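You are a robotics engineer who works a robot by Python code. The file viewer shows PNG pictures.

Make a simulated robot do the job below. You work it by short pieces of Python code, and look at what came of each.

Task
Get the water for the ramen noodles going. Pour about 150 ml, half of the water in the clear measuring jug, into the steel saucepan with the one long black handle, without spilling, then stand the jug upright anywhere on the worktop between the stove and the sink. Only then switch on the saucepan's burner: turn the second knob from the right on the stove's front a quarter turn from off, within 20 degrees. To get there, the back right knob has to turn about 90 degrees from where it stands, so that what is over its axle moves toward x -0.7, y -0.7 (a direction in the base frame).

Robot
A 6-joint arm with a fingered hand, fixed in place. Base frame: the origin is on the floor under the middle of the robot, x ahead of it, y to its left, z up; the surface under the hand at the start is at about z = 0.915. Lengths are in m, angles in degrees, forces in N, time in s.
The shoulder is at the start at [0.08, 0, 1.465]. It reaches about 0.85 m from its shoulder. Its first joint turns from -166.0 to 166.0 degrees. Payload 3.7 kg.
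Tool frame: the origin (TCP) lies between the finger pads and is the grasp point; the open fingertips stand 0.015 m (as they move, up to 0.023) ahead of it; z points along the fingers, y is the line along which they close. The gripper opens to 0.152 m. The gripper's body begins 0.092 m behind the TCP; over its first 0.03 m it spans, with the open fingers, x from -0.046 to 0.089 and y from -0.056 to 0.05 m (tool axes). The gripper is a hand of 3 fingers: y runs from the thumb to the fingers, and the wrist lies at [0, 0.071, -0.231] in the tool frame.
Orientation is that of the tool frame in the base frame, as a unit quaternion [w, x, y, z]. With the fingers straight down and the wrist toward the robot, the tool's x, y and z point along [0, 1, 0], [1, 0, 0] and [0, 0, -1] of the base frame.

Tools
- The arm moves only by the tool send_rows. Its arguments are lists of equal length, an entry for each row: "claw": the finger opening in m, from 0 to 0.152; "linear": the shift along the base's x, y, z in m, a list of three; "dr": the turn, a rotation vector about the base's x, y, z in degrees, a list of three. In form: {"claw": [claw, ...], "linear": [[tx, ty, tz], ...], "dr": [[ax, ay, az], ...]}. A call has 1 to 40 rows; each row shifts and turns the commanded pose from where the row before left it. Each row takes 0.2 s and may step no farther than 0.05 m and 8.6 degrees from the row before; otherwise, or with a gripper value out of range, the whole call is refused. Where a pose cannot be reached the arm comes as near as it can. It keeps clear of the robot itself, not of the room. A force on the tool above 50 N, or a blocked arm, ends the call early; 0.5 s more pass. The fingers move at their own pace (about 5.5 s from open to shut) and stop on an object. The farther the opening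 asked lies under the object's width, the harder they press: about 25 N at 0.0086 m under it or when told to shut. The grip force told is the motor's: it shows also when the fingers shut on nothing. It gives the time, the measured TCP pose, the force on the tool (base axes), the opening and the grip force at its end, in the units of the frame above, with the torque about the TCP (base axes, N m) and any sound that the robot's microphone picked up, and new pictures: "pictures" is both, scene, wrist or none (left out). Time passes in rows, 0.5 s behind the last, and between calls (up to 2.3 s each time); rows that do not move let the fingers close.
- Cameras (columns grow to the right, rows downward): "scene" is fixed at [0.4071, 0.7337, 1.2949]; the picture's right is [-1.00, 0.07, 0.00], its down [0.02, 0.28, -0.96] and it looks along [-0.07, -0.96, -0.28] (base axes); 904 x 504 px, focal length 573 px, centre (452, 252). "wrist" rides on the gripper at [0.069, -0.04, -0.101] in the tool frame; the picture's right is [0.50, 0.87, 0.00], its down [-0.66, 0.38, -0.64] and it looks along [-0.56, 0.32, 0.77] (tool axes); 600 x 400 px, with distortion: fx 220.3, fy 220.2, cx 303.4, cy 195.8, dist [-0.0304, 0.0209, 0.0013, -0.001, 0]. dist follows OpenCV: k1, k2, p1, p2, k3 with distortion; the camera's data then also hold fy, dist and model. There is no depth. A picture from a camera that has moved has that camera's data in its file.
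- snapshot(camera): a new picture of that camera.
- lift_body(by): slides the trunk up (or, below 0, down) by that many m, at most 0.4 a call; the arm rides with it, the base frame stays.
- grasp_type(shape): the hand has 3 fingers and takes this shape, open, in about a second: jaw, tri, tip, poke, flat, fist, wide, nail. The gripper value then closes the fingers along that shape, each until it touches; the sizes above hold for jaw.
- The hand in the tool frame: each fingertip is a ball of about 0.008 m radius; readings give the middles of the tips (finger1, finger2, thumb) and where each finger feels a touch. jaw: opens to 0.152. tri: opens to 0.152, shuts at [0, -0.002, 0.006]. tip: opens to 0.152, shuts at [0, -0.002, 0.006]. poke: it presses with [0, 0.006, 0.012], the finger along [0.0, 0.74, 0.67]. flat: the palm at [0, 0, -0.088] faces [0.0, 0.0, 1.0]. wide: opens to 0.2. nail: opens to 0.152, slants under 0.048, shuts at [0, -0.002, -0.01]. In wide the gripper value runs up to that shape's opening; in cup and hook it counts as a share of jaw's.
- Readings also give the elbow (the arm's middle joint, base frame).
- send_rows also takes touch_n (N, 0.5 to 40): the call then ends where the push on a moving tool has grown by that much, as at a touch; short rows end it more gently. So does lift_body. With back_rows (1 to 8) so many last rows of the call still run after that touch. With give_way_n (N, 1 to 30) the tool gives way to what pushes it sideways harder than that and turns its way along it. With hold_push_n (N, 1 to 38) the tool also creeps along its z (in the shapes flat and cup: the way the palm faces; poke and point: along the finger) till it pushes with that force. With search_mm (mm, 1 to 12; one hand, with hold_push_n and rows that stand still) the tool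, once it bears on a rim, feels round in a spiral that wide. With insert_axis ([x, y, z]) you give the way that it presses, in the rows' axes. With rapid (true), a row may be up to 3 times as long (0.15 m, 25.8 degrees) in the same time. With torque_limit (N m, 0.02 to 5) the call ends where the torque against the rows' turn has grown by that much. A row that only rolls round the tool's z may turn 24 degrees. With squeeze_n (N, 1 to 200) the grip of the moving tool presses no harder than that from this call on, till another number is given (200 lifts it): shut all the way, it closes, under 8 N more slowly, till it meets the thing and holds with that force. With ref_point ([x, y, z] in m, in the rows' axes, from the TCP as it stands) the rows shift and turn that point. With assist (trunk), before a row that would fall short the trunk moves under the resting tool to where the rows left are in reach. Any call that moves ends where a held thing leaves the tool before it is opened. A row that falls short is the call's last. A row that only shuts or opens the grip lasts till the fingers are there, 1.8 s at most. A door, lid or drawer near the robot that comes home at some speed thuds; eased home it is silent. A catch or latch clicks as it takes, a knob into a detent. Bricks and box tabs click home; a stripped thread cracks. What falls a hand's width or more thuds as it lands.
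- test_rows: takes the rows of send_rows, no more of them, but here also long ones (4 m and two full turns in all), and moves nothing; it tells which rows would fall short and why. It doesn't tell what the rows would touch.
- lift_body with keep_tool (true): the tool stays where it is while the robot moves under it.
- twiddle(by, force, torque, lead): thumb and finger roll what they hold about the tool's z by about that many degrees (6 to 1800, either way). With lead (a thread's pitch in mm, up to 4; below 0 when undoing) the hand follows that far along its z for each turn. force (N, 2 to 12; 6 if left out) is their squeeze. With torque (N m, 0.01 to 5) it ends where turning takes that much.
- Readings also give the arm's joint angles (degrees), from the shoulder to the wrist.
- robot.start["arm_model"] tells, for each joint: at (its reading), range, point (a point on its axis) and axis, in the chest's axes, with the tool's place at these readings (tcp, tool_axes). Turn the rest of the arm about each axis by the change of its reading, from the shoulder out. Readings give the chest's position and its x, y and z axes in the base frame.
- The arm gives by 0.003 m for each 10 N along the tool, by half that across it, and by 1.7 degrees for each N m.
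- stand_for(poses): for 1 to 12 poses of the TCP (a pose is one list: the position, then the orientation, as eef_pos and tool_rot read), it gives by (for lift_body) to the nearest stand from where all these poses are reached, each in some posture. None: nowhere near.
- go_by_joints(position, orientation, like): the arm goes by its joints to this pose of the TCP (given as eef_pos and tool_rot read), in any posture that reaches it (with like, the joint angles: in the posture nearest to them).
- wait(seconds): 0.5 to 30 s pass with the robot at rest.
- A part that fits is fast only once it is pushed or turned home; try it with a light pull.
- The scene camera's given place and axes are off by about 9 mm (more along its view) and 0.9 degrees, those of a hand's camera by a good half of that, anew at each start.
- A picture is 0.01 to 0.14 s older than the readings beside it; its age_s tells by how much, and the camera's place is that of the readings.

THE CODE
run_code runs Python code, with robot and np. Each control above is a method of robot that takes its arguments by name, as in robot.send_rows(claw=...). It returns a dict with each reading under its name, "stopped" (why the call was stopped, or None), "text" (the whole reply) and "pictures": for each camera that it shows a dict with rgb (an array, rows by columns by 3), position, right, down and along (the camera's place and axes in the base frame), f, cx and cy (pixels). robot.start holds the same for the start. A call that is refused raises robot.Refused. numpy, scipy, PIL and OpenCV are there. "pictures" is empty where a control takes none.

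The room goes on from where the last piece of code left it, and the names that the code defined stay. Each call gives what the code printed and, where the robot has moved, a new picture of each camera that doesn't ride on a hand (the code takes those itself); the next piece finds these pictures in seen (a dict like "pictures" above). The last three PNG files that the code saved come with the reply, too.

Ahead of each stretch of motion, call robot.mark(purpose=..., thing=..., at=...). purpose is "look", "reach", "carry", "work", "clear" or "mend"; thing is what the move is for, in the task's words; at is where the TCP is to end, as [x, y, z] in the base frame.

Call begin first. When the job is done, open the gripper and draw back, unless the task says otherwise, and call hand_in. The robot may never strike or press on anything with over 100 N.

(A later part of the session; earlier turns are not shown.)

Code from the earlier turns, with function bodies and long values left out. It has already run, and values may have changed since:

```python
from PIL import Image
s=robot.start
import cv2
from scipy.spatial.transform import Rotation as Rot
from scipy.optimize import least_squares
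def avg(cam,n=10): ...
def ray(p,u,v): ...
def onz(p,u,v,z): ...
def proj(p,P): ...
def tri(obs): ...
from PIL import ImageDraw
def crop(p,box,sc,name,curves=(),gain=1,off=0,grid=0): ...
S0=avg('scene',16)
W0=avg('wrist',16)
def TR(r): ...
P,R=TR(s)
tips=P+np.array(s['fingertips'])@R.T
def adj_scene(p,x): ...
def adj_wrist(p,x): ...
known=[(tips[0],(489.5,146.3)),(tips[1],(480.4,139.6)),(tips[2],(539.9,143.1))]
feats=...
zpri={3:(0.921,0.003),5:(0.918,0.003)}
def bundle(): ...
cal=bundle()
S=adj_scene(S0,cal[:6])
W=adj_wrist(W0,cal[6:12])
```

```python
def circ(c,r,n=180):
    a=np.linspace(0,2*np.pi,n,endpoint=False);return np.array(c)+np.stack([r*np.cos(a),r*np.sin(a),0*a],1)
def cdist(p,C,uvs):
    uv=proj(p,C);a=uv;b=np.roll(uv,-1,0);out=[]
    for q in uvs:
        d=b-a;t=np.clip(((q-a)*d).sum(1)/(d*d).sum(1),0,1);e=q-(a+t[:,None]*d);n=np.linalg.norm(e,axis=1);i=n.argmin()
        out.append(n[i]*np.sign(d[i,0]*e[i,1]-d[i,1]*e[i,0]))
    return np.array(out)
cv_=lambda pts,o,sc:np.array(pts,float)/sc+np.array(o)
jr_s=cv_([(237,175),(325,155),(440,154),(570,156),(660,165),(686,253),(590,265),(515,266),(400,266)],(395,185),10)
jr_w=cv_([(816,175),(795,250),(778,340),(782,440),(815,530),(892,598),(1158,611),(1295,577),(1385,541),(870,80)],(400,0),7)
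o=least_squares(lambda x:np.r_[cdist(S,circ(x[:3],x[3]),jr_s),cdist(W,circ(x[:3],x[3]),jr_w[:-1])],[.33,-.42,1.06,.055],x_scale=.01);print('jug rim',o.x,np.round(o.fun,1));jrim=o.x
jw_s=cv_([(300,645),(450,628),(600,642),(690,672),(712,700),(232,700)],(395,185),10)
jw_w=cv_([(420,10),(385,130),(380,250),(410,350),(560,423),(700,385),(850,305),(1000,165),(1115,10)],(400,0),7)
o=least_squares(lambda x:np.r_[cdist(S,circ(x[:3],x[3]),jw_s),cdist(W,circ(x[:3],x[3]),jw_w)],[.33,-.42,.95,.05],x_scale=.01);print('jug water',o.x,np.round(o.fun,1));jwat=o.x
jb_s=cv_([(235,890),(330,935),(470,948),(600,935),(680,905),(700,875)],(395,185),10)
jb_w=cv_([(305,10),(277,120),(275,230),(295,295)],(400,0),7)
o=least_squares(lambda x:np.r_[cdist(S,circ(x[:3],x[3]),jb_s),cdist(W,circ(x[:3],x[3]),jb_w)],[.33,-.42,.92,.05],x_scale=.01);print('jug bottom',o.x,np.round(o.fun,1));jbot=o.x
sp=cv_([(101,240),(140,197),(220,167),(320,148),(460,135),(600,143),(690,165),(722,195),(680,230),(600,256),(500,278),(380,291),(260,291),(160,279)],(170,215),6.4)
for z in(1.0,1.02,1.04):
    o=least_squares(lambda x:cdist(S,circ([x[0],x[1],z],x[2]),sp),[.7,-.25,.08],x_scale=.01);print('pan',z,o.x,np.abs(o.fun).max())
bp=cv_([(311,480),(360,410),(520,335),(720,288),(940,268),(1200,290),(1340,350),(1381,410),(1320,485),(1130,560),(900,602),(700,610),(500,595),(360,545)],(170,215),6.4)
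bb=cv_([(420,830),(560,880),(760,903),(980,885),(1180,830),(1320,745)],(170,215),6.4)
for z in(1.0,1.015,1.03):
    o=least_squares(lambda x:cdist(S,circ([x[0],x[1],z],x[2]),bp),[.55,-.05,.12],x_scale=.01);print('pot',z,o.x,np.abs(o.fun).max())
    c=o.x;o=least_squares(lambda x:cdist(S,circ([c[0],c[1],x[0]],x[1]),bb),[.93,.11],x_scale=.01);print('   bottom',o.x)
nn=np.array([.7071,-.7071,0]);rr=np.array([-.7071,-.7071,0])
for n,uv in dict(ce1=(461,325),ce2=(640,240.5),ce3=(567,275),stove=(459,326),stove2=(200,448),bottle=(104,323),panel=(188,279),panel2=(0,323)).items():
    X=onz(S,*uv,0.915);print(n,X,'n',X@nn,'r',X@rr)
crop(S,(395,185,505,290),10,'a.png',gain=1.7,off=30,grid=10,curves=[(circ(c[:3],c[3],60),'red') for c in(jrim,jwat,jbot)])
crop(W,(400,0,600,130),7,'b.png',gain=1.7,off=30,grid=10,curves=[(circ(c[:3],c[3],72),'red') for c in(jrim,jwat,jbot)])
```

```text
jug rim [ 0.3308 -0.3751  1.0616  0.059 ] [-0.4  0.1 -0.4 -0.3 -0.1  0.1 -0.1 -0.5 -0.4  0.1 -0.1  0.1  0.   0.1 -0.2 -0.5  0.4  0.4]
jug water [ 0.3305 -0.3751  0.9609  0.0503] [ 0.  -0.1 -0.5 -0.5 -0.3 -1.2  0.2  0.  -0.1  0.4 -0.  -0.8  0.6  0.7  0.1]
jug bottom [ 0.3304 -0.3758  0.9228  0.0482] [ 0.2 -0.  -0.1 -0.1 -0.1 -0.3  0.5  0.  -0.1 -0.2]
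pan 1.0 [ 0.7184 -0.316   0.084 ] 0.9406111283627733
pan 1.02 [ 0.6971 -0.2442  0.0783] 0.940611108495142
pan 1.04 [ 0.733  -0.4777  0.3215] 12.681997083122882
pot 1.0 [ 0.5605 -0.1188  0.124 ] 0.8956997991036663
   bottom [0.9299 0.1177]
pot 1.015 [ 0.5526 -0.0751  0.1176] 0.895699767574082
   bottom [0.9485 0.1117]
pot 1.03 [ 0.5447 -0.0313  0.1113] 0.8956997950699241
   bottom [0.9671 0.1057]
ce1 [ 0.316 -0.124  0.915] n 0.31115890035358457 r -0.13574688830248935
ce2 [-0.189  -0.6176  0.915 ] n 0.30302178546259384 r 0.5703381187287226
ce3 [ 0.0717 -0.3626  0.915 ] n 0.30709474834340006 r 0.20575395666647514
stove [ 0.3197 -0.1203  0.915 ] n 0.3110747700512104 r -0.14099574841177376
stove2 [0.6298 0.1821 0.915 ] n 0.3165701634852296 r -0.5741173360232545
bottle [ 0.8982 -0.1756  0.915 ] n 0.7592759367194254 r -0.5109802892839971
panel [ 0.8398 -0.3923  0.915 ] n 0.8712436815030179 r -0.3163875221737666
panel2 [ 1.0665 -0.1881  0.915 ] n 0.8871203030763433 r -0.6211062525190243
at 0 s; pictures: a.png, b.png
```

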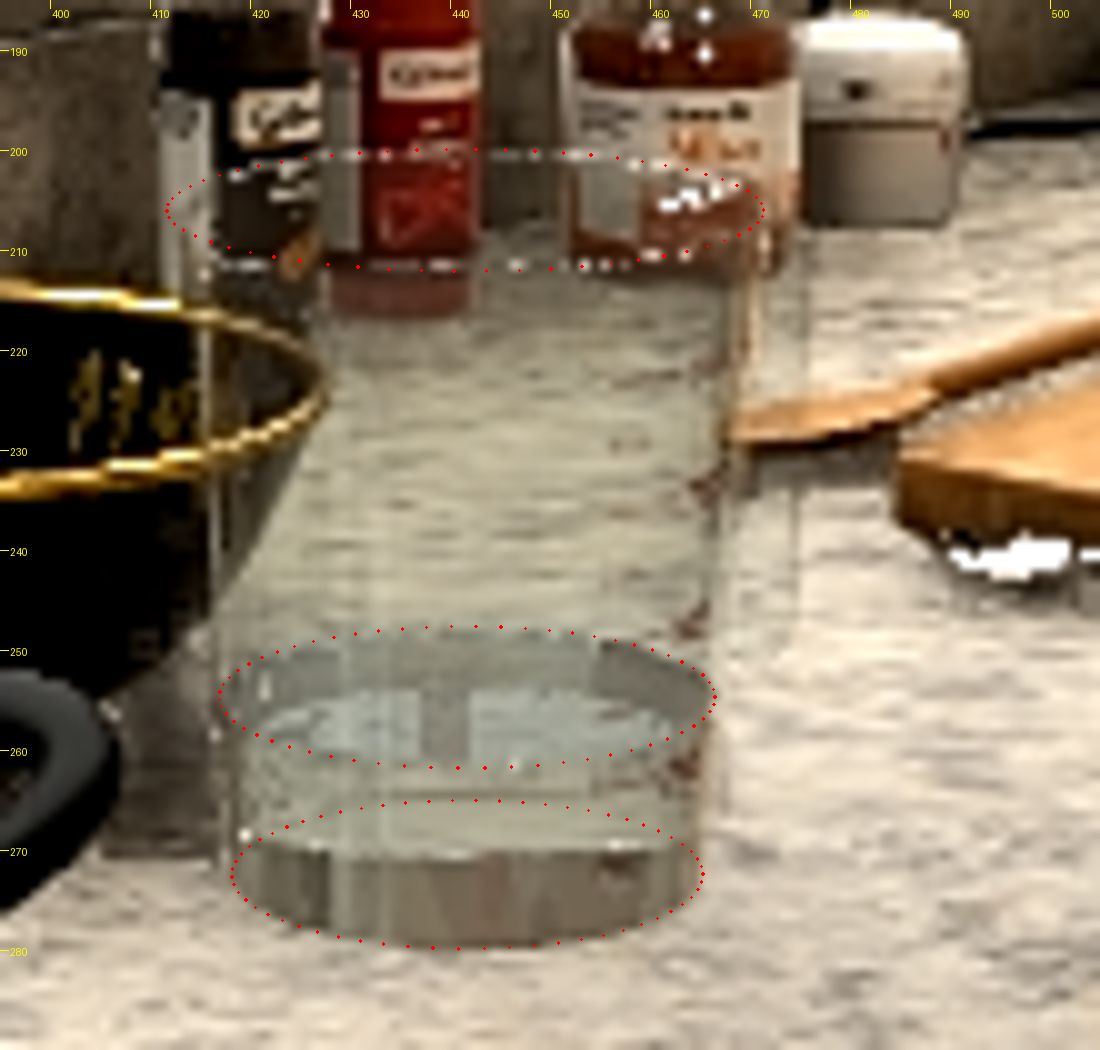

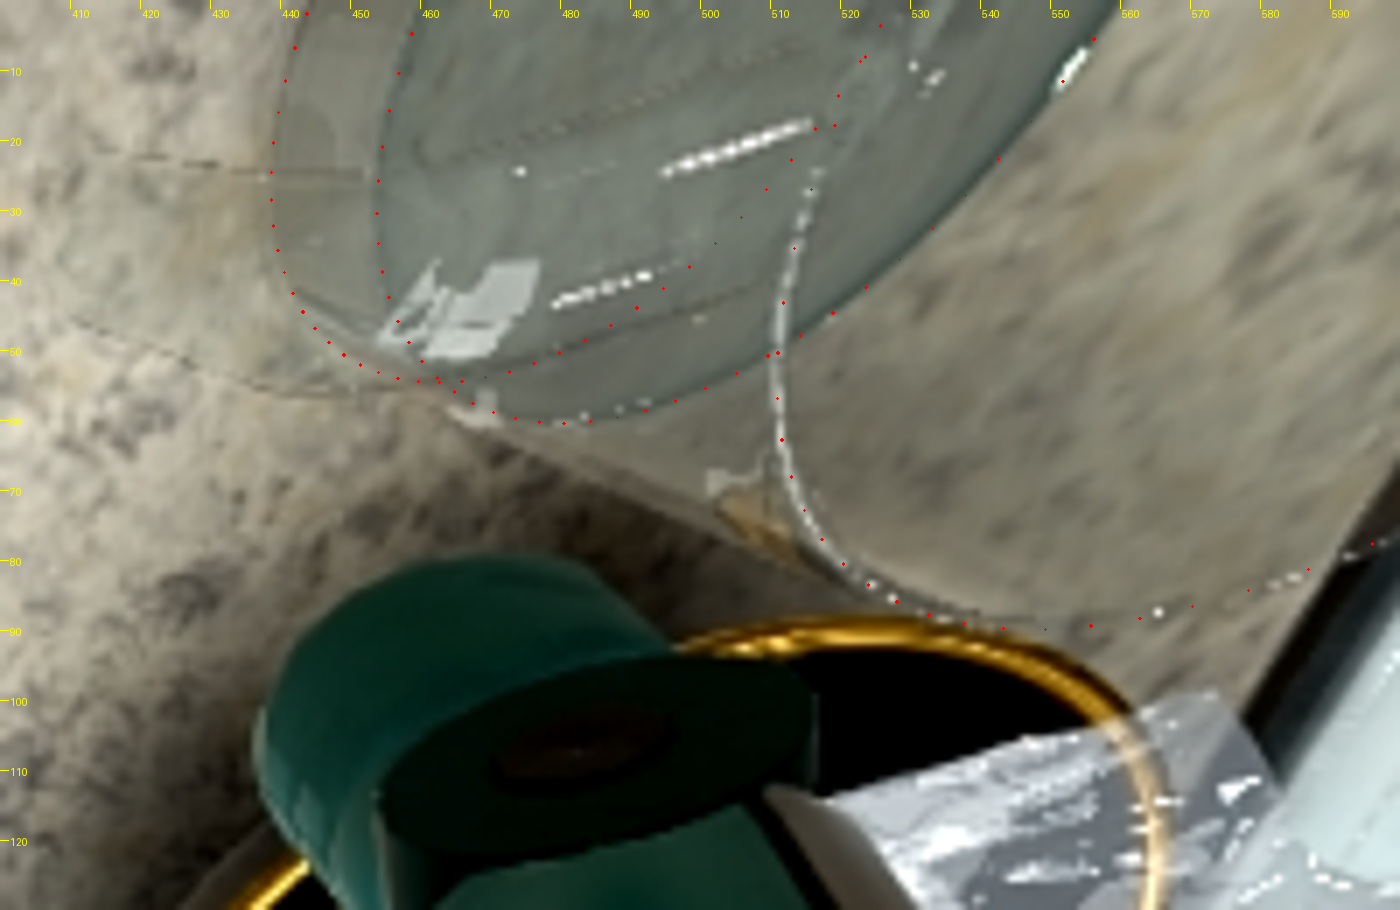

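```python
JC=np.array([.3306,-.3753,0])
for n,uv,z in[('h1',(515,7),1.05),('h2',(508,41),1.05),('h3',(461,23),1.04),('h4',(410,22),.96),('h5',(410,45),.96),('h6',(462,54),1.03)]:
    X=onz(W,*uv,z)-JC;print(n,X,np.hypot(*X[:2]),np.degrees(np.arctan2(X[1],X[0])))
for n,uv,z in[('sp',(417,211.5),1.062),('sp2',(421,211.5),1.062),('ht',(464,205),1.052)]:
    X=onz(S,*uv,z)-JC;print(n,X,np.hypot(*X[:2]),np.degrees(np.arctan2(X[1],X[0])))
AM=s['arm_model'];q0=np.array(AM['at']);PT=np.array(AM['point']);AX=np.array(AM['axis']);RG=np.array(AM['range']);IDX=[0,1,3,4,5,6]
def fk(q,h=1.4653):
    Rm=np.eye(3);t=np.zeros(3);pts=[]
    for i in range(7):
        pts.append(Rm@PT[i]+t)
        if i==2:continue
        Ri=Rot.from_rotvec(AX[i]/np.linalg.norm(AX[i])*np.radians(q[i]-q0[i])).as_matrix()
        t=t+Rm@(PT[i]-Ri@PT[i]);Rm=Rm@Ri
    c=np.array([0.001,0.0006,h])
    return Rm@np.array(AM['tcp'])+t+c,Rm@np.array(AM['tool_axes']).T,np.array(pts)+c
def ik(P,R,qi,h=1.4653):
    def f(x):
        q=np.zeros(7);q[IDX]=x;p,r,_=fk(q,h);return np.r_[p-P,0.2*Rot.from_matrix(r@R.T).as_rotvec()]
    o=least_squares(f,np.clip(np.array(qi)[IDX],RG[IDX,0]+.01,RG[IDX,1]-.01),bounds=(RG[IDX,0],RG[IDX,1]),x_scale=30,max_nfev=40)
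    q=np.zeros(7);q[IDX]=o.x;return q,np.linalg.norm(o.fun)
def ikall(P,R,h=1.4653,n=14):
    rng=np.random.default_rng(0);out=[]
    for k in range(n):
        qi=rng.uniform(RG[:,0],RG[:,1]);qi[0]=-np.degrees(np.arctan2(P[1],P[0]-.08))
        q,e=ik(P,R,qi,h)
        if e<1e-3 and not any(np.abs(q-o).max()<2 for o in out):out.append(q)
    return out
def Rdown(azx):
    a=np.radians(azx);x=np.array([np.cos(a),np.sin(a),0]);z=np.array([0,0,-1.]);return np.stack([x,np.cross(z,x),z],1)
def Rtilt(az,t):
    a=np.radians(az);return Rot.from_rotvec(np.array([-np.sin(a),np.cos(a),0])*np.radians(t)).as_matrix()
print(fk(q0)[2]); print(fk(np.zeros(7)))
for sa in(65,115,185,235,305,355):
    print('spout at tool angle',sa)
    for q in ikall(np.array([.3306,-.3753,1.04]),Rdown(48+sa)):print('   grasp',np.round(q))
```

```text
h1 [-0.0468 -0.0317  1.05  ] 0.05652286616458256 -145.83862235914273
h2 [-0.0295 -0.0451  1.05  ] 0.053941384912580666 -123.2130691822843
h3 [-0.0683 -0.0539  1.04  ] 0.08704385453691627 -141.7313468431319
h4 [-0.0775 -0.0601  0.96  ] 0.09806374694688097 -142.1811392119615
h5 [-0.0611 -0.075   0.96  ] 0.09680569675954365 -129.1730649035647
h6 [-0.042  -0.0647  1.03  ] 0.07716114428947991 -122.9827374332322
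sp [0.0501 0.052  1.062 ] 0.07225785760916412 46.05875018552281
sp2 [0.0426 0.0525 1.062 ] 0.06762860389205257 50.93594457687266
ht [-0.0499 -0.0508  1.052 ] 0.07120713029120421 -134.53561493049654
[[ 0.081   0.0009  1.5636]
 [ 0.081   0.0009  1.4654]
 [ 0.108  -0.0877  1.4218]
 [ 0.1752 -0.3088  1.3517]
 [ 0.2016 -0.3955  1.3457]
 [ 0.2506 -0.5566  1.4033]
 [ 0.2056 -0.5566  1.3496]]
(array([0.1751, 0.0007, 0.6402]), array([[ 0.0002,  0.766 ,  0.6429],
       [ 1.    ,  0.    , -0.0003],
       [-0.0002,  0.6429, -0.766 ]]), array([[0.081 , 0.0009, 1.5636],
       [0.081 , 0.0009, 1.4654],
       [0.081 , 0.0009, 1.363 ],
       [0.116 , 0.0008, 1.1241],
       [0.081 , 0.0008, 1.0403],
       [0.081 , 0.0008, 0.8623],
       [0.081 , 0.0008, 0.7923]]))
spout at tool angle 65
spout at tool angle 115
   grasp [  49.   23.    0.   98.  -33.  -96. -133.]
spout at tool angle 185
   grasp [ 60.  20.   0. 104.  15. -86. 161.]
spout at tool angle 235
   grasp [  65.   27.    0.   92.   41. -105.  117.]
spout at tool angle 305
spout at tool angle 355
at 0 s; pictures: none, as the robot has not moved
```

```python
PAN=np.array([.716,-.308,1.005])
def pourpose(sa,az,t,lip,depth=0.022,rl=0.072):
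    R=Rtilt(az,t)@Rdown(az+sa);l=np.array([rl*np.cos(np.radians(sa)),rl*np.sin(np.radians(sa)),-depth]);return lip-R@l,R
for sa in(118,182,238):
  for az in(70,90,110,130,150,180):
    for t in(55,82):
        P,R=pourpose(sa,az,t,PAN+[0,0,.075 if t<60 else .045])
        print(sa,az,t,P,[(np.round(q[IDX]).astype(int).tolist(),np.round(fk(q)[2][5],2).tolist()) for q in ikall(P,R,n=8)])
```

```text
118 70 55 [ 0.6957 -0.3637  1.1264] []
118 70 82 [ 0.7051 -0.3379  1.1182] []
118 90 55 [ 0.716  -0.3673  1.1264] []
118 90 82 [ 0.716  -0.3398  1.1182] []
118 110 55 [ 0.7363 -0.3637  1.1264] []
118 110 82 [ 0.7269 -0.3379  1.1182] []
118 130 55 [ 0.7541 -0.3534  1.1264] [([22, 52, 30, 47, 14, 111], [0.58, -0.2, 1.21]), ([22, 52, 30, -133, -14, -69], [0.58, -0.2, 1.21])]
118 130 82 [ 0.7364 -0.3324  1.1182] []
118 150 55 [ 0.7674 -0.3377  1.1264] [([28, 50, 34, 116, -18, 41], [0.56, -0.25, 1.21]), ([28, 50, 34, -64, 18, -139], [0.56, -0.25, 1.21])]
118 150 82 [ 0.7435 -0.3239  1.1182] []
118 180 55 [ 0.7753 -0.308   1.1264] []
118 180 82 [ 0.7478 -0.308   1.1182] []
182 70 55 [ 0.6957 -0.3637  1.1264] []
182 70 82 [ 0.7051 -0.3379  1.1182] []
182 90 55 [ 0.716  -0.3673  1.1264] []
182 90 82 [ 0.716  -0.3398  1.1182] []
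182 110 55 [ 0.7363 -0.3637  1.1264] [([22, 58, 28, -4, -24, 117], [0.61, -0.21, 1.26])]
182 110 82 [ 0.7269 -0.3379  1.1182] []
182 130 55 [ 0.7541 -0.3534  1.1264] [([27, 55, 35, 38, -35, 69], [0.58, -0.26, 1.26]), ([27, 55, 35, -142, 35, -111], [0.58, -0.26, 1.26])]
182 130 82 [ 0.7364 -0.3324  1.1182] [([24, 40, 42, 92, -14, 0], [0.54, -0.2, 1.15])]
182 150 55 [ 0.7674 -0.3377  1.1264] []
182 150 82 [ 0.7435 -0.3239  1.1182] [([32, 43, 35, 92, -42, -6], [0.51, -0.27, 1.15])]
182 180 55 [ 0.7753 -0.308   1.1264] []
182 180 82 [ 0.7478 -0.308   1.1182] []
238 70 55 [ 0.6957 -0.3637  1.1264] []
238 70 82 [ 0.7051 -0.3379  1.1182] []
238 90 55 [ 0.716  -0.3673  1.1264] []
238 90 82 [ 0.716  -0.3398  1.1182] []
238 110 55 [ 0.7363 -0.3637  1.1264] []
238 110 82 [ 0.7269 -0.3379  1.1182] []
238 130 55 [ 0.7541 -0.3534  1.1264] []
238 130 82 [ 0.7364 -0.3324  1.1182] [([21, 43, 48, -3, -41, 47], [0.57, -0.19, 1.21])]
238 150 55 [ 0.7674 -0.3377  1.1264] []
238 150 82 [ 0.7435 -0.3239  1.1182] [([29, 42, 51, 26, -48, 9], [0.53, -0.25, 1.21]), ([29, 42, 51, -154, 48, -171], [0.53, -0.25, 1.21])]
238 180 55 [ 0.7753 -0.308   1.1264] []
238 180 82 [ 0.7478 -0.308   1.1182] []
at 0 s; pictures: none, as the robot has not moved
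```

```python
def vol(t,rl,hl,r0=.048,r1=.0565,H=.139):
    z=np.linspace(0,H,400);r=r0+(r1-r0)*z/H;T=np.radians(t)
    x0=rl-(hl-z)/np.tan(T);c=np.clip(x0/r,-1,1);A=r*r*(np.arccos(c)-c*np.sqrt(1-c*c));return A.mean()*H*1e6
for t in range(54,84,2):print(t,round(vol(t,.0565,.139)),round(vol(t,.07,.139)),round(vol(t,.055,.115)))
SA=180;AZ0=46
Ppre=np.array([.3306,-.3753,1.105]);Rg=Rdown(AZ0+SA)
qpre,e=ik(Ppre,Rg,[60,20,0,104,15,-86,161]);print(qpre,e)
Pw,Rw=TR(s);CAMT=Rw.T@(W['position']-Pw);CAMR=Rw.T@np.stack([W['right'],W['down'],W['along']],1)
def camat(P,R):
    q=dict(W);q['position']=P+R@CAMT;q['right'],q['down'],q['along']=(R@CAMR).T;return q
for u in np.linspace(0,1,11):
    q=q0+(qpre-q0)*u;P,R,pts=fk(q);print(round(u,1),P,R[:,2],'n',round(P@nn,2),np.round(proj(camat(P,R),np.array([PAN,jrim[:3]]))).ravel())
```

```text
54 504 357 333
56 460 313 301
58 416 271 271
60 374 231 241
62 332 193 214
64 292 159 187
66 254 127 162
68 218 98 139
70 184 72 116
72 152 49 96
74 122 30 77
76 94 16 59
78 69 5 43
80 46 0 29
82 27 0 17
[ 58.7194  25.0236   0.     111.1287   9.474  -97.0138 169.787 ] 1.5342325500165612e-07
0.0 [ 0.18   -0.5566  1.1727] [ 0.0005 -0.0001 -1.    ] n 0.52 [857. 127. 629. -14.]
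0.1 [ 0.2086 -0.5976  1.1648] [ 0.0655 -0.3233 -0.944 ] n 0.57 [   398547.   -158149.   9284077. -10501753.]
0.2 [ 0.2262 -0.6277  1.1707] [ 0.0559 -0.5898 -0.8056] n 0.6 [-1615.  1509.   113.   687.]
0.3 [ 0.232  -0.642   1.1823] [-0.0317 -0.7662 -0.6419] n 0.62 [134. 399. 362. 383.]
0.4 [ 0.2285 -0.6386  1.1909] [-0.1779 -0.8397 -0.5131] n 0.61 [282. 323. 509. 283.]
0.5 [ 0.2214 -0.6184  1.1899] [-0.3422 -0.8166 -0.4648] n 0.59 [387. 273. 965. 151.]
0.6 [ 0.218  -0.5842  1.1769] [-0.4727 -0.7162 -0.5135] n 0.57 [ 5.1100e+02  2.2300e+02  9.0960e+08 -2.7881e+08]
0.7 [ 0.225  -0.5395  1.1545] [-0.5204 -0.5625 -0.6425] n 0.54 [ 945.  121. -530.  579.]
0.8 [ 0.2468 -0.4878  1.1292] [-0.4543 -0.3792 -0.8061] n 0.52 [ 50645321. -11505081.       109.       302.]
0.9 [ 0.2835 -0.4322  1.11  ] [-0.2716 -0.186  -0.9443] n 0.51 [-990.  518.  224.  231.]
1.0 [ 0.3306 -0.3753  1.105 ] [-0. -0. -1.] n 0.5 [ 35. 236. 296. 150.]
at 0 s; pictures: none, as the robot has not moved
```

```python
CMD=[np.array(s['eef_pos']),TR(s)[1]]
def rows_from(poses,claw,start=None):
    P,R=start or CMD;L=[];D=[]
    for p,r in poses:
        L.append((p-P).tolist());D.append(np.degrees(Rot.from_matrix(r@R.T).as_rotvec()).tolist());P,R=p,r
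    c=[float(claw)]*len(L) if np.isscalar(claw) else [float(x) for x in claw]
    return dict(claw=c,linear=L,dr=D)
def timed(path,vl=.035,va=7.5,ramp=3,n=400,r0=True,r1=True):
    us=np.linspace(0,1,n);ps=[path(u) for u in us]
    c=np.r_[0,np.cumsum([max(np.linalg.norm(b[0]-a[0])/vl,np.degrees(Rot.from_matrix(b[1]@a[1].T).magnitude())/va)+1e-9 for a,b in zip(ps,ps[1:])])]
    N=1
    while True:
        k=np.arange(N);v=np.ones(N)
        if r0:v=np.minimum(v,(k+1)/(ramp+1))
        if r1:v=np.minimum(v,(N-k)/(ramp+1))
        if v.sum()>=c[-1]:break
        N+=1
    return [path(u) for u in np.interp(np.cumsum(v)/v.sum()*c[-1],c,us)]
def go(poses,claw,**kw):
    global CMD,last
    last=robot.send_rows(**rows_from(poses,claw),**kw)
    CMD=list(TR(last)) if last['stopped'] else list(poses[-1])
    print(last['text']);return last
SA=183;Rg=Rdown(AZ0+SA);Ppre=np.array([.3306,-.3753,1.11])
qpre,e=ik(Ppre,Rg,qpre);print(qpre)
dP0=CMD[0]-fk(q0)[0];dR0=Rot.from_matrix(CMD[1]@fk(q0)[1].T).as_rotvec()
def path1(u):
    P,R,_=fk(q0+(qpre-q0)*u);R=Rot.from_matrix(R).as_matrix()
    return P+dP0*(1-u)+np.array([0,0,.05*u**3*(1-u)*2]),Rot.from_rotvec(dR0*(1-u)).as_matrix()@R
FT=np.array(s['fingertips'])
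for u in np.linspace(.6,1,9):
    P,R=path1(u);T=P+FT@R.T;print(round(u,2),P,np.round(np.hypot(*(T-JC)[:,:2].T),3),T[:,2])
A=timed(lambda u:path1(u*.48),va=8.4,ramp=2);B=timed(lambda u:path1(.48+u*.52),va=8.4,ramp=2)
print(len(A),len(B));print(robot.test_rows(**rows_from(A+B,.152))['text'])
```

```text
[ 59.2505  25.691    0.     111.2781  11.7392 -98.2629 167.5317]
0.6 [ 0.221  -0.5857  1.1866] [0.285 0.259 0.205] [1.2366 1.1985 1.1151]
0.65 [ 0.2229 -0.5647  1.1777] [0.272 0.232 0.189] [1.2312 1.1787 1.1125]
0.7 [ 0.2281 -0.5415  1.1668] [0.256 0.2   0.171] [1.2205 1.1583 1.1097]
0.75 [ 0.2368 -0.5164  1.1549] [0.236 0.165 0.153] [1.2051 1.1388 1.1071]
0.8 [ 0.2494 -0.4898  1.1428] [0.213 0.128 0.134] [1.1862 1.122  1.1049]
0.85 [ 0.2655 -0.4621  1.1314] [0.185 0.091 0.116] [1.1651 1.1092 1.1032]
0.9 [ 0.2849 -0.4335  1.1216] [0.154 0.061 0.1  ] [1.1433 1.1015 1.1023]
0.95 [ 0.3069 -0.4045  1.1143] [0.119 0.058 0.088] [1.1224 1.0997 1.1023]
1.0 [ 0.3306 -0.3753  1.11  ] [0.084 0.084 0.084] [1.104  1.104  1.1032]
17 18
every row is in reach
fingertips at the last pose, as now bent (base frame): [[0.251, -0.403, 1.104], [0.347, -0.293, 1.105], [0.394, -0.431, 1.105]]
at 0 s; pictures: scene
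```

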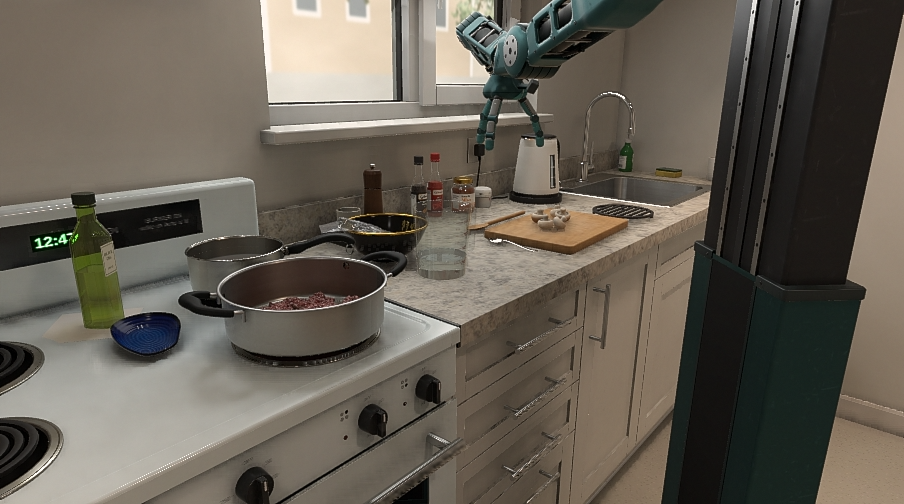

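```python
robot.mark(purpose='reach',thing='clear measuring jug',at=[.3306,-.3753,1.03])
go(A,.152)
W1=avg('wrist',12);S1=avg('scene',8);r1=last
crop(W1,(0,0,600,400),2.7,'a.png',gain=1.2,grid=20)
crop(W1,(290,190,470,370),7,'b.png',gain=1.3,grid=10)
P,R=TR(last);tips1=P+np.array(last['fingertips'])@R.T
crop(adj_scene(S1,cal[:6]),(430,70,560,190),8,'c.png',curves=[(tips1,'red')],gain=1.3,grid=10)
```

```text
t: 3.8
eef_pos: [0.2254, -0.6248, 1.1986]
tool_rot: [0.498, 0.853, -0.121, -0.101]
wrist_force: [-0.2, 0.0, -0.1]
torque: [0.03, 0.03, 0.02]
width: 0.1517
grasp_force: 0.1
shape: jaw
fingertips: [[0.0731, 0.0421, 0.006], [-0.0729, 0.0423, 0.006], [-0.0005, -0.0838, 0.0068]]
joint angles: [66.3, 46.7, 0.0, 76.4, -16.8, -108.2, 33.7]
elbow: [0.1877, -0.2497, 1.2565]
joints allow a turn about the tool's z of: [130.0, -210.0]
trunk travel left (down, up): [-0.826, 0.014]
chest position: [0.0011, 0.0008, 1.4653]
chest axes: [[1.0, 0.0, 0.0], [0.0, 1.0, 0.0], [0.0, 0.0, 1.0]]
at 4 s; pictures: scene, a.png, b.png, c.png
```

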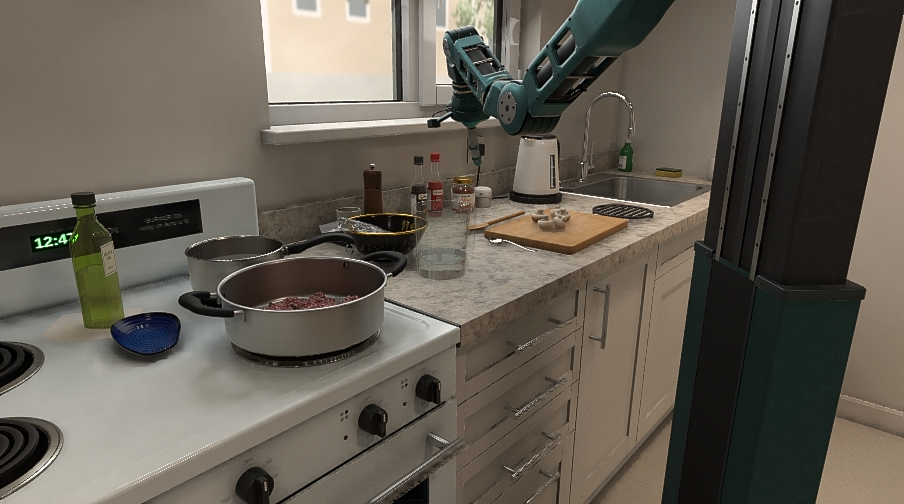

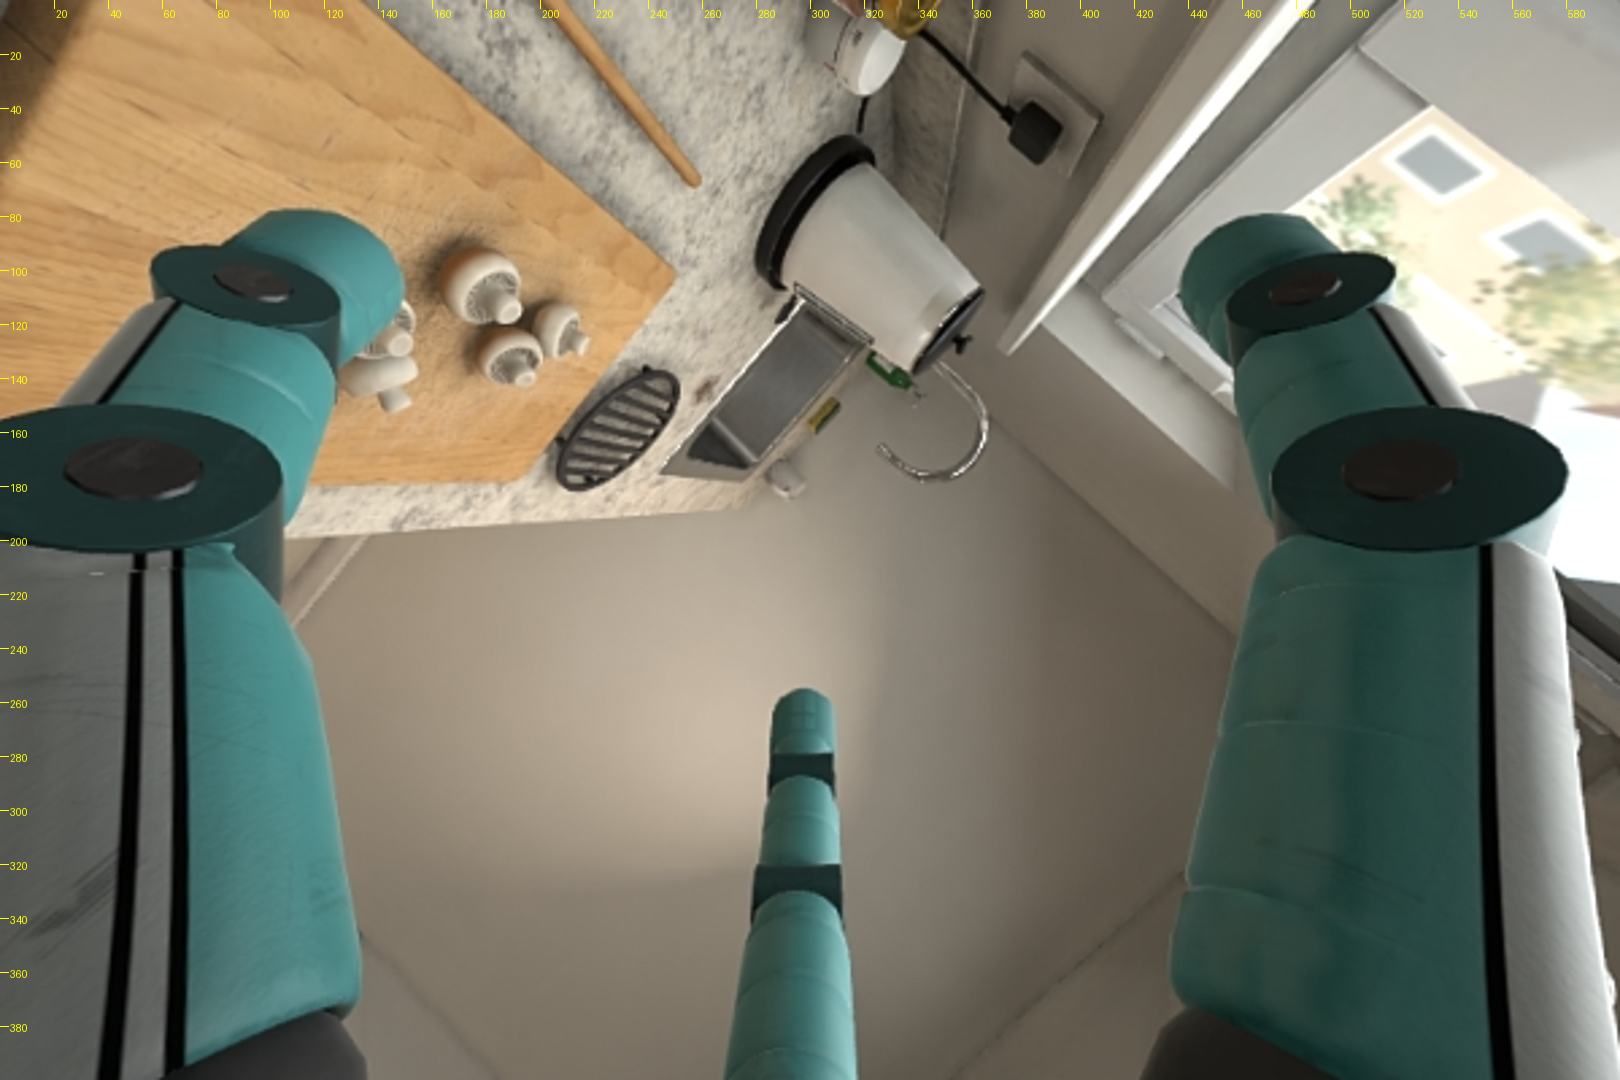

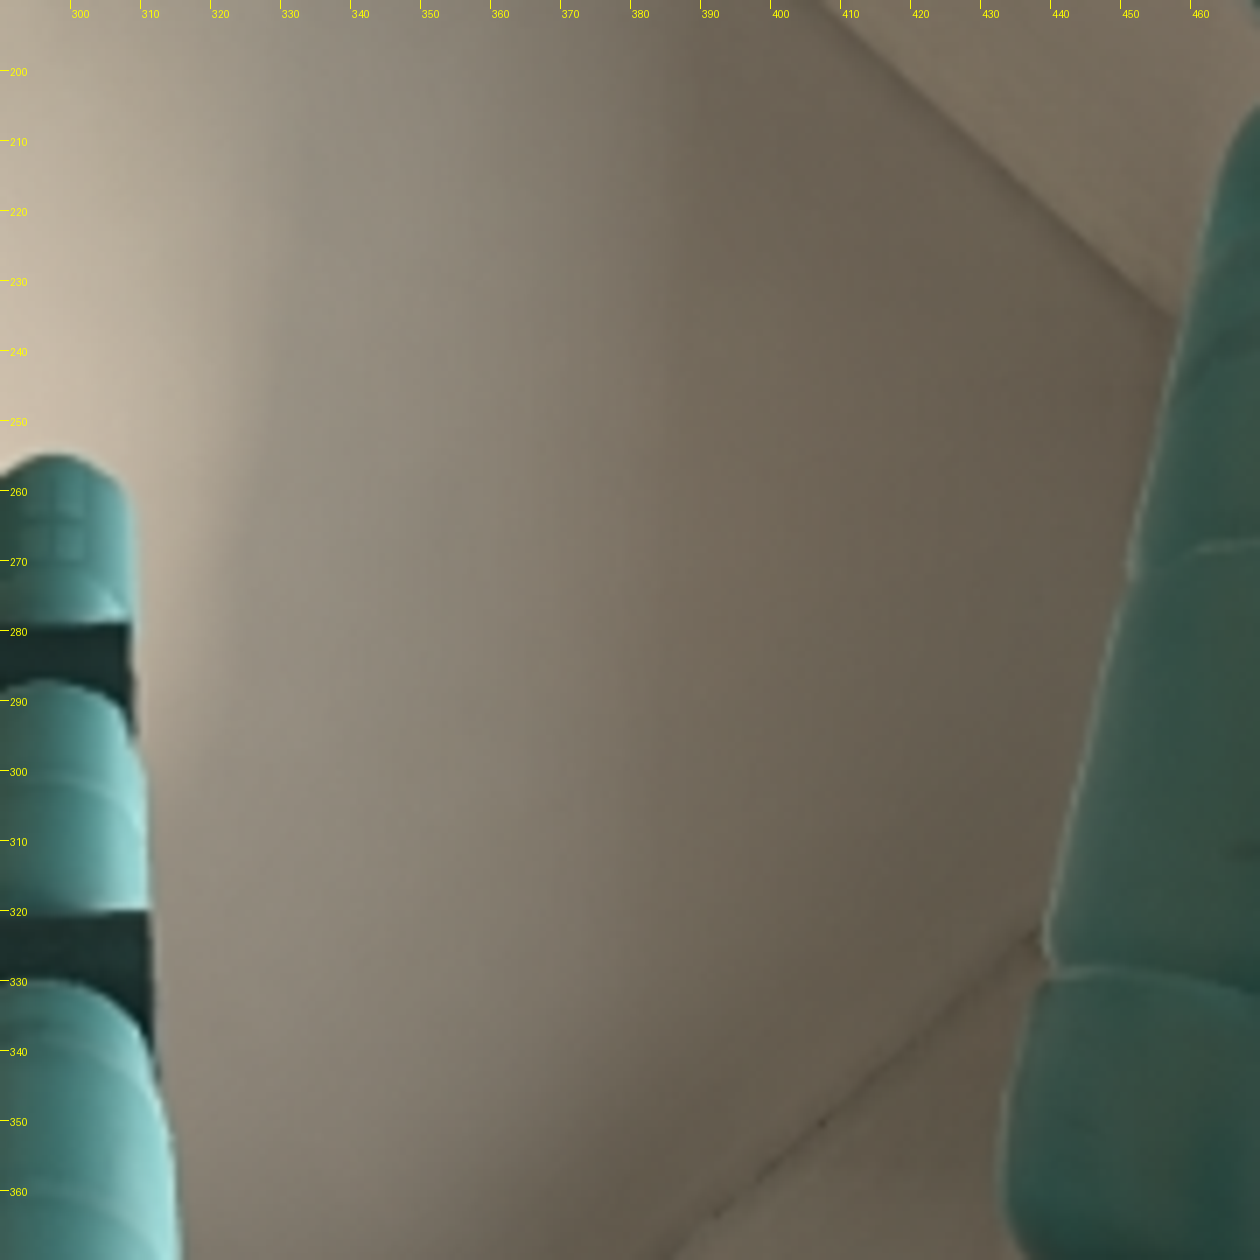

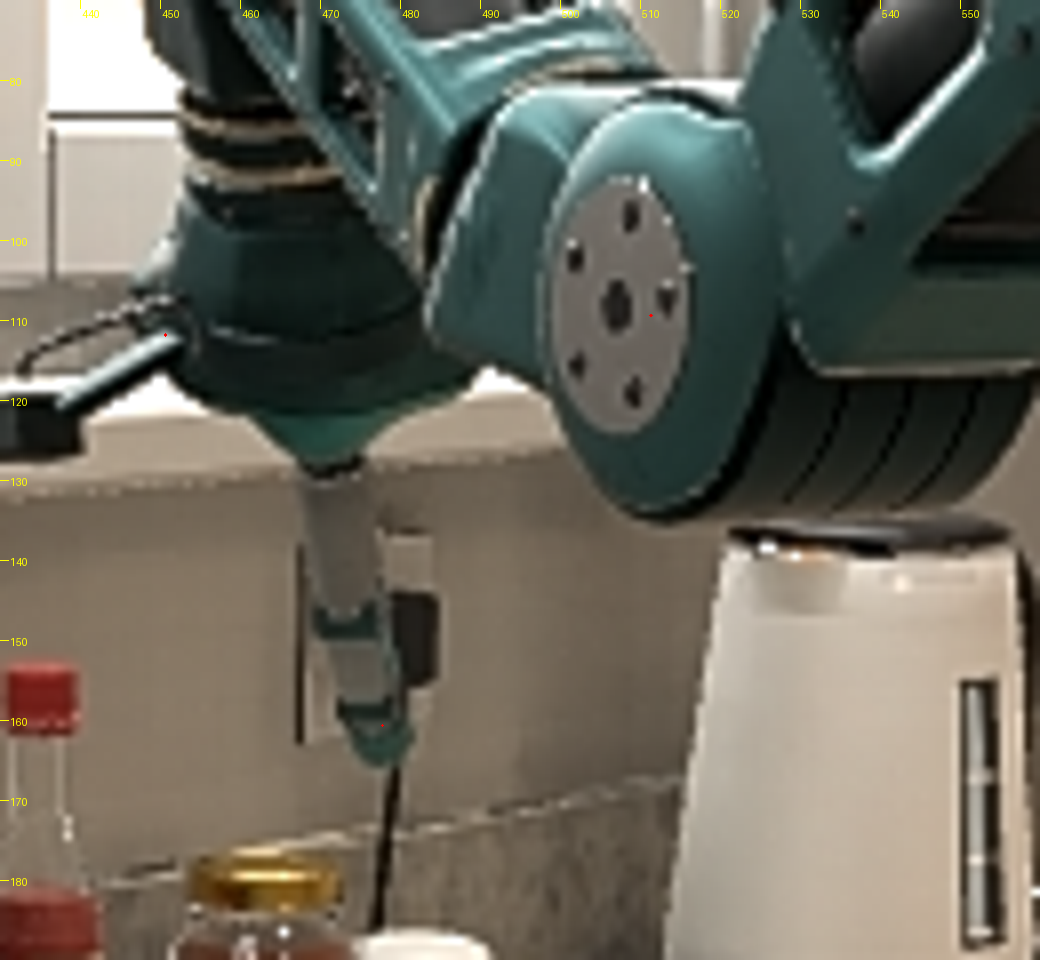

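```python
go(B,.152)
W2=avg('wrist',12);S2=avg('scene',10);r2=last
W2c=adj_wrist(W2,cal[6:12])
crop(W2c,(0,0,600,400),2.7,'a.png',gain=1.2,grid=20)
crop(W2c,(190,30,410,280),5,'b.png',gain=1.6,off=30,grid=10,curves=[(circ(c[:3],c[3],36),'red') for c in(jrim,jwat,jbot)])
P,R=TR(last);tips2=P+np.array(last['fingertips'])@R.T
crop(adj_scene(S2,cal[:6]),(370,110,520,290),7,'c.png',curves=[(tips2,'red')],gain=1.3,grid=10)
```

```text
t: 8.0
eef_pos: [0.3318, -0.3772, 1.1108]
tool_rot: [0.002, -0.413, 0.911, 0.0]
wrist_force: [-0.2, -0.2, 0.0]
torque: [0.0, 0.01, 0.02]
width: 0.1517
grasp_force: 0.0
shape: jaw
fingertips: [[0.0731, 0.0421, 0.006], [-0.0729, 0.0423, 0.006], [-0.0005, -0.0838, 0.0068]]
joint angles: [59.2, 26.0, 0.0, 111.1, 11.7, -98.3, 167.9]
elbow: [0.1713, -0.1563, 1.173]
joints allow a turn about the tool's z of: [0.0, -50.0]
trunk travel left (down, up): [-0.826, 0.014]
chest position: [0.0011, 0.0006, 1.4653]
chest axes: [[1.0, 0.0, -0.0001], [0.0, 1.0, 0.0002], [0.0001, -0.0002, 1.0]]
at 8 s; pictures: scene, a.png, b.png, c.png
```

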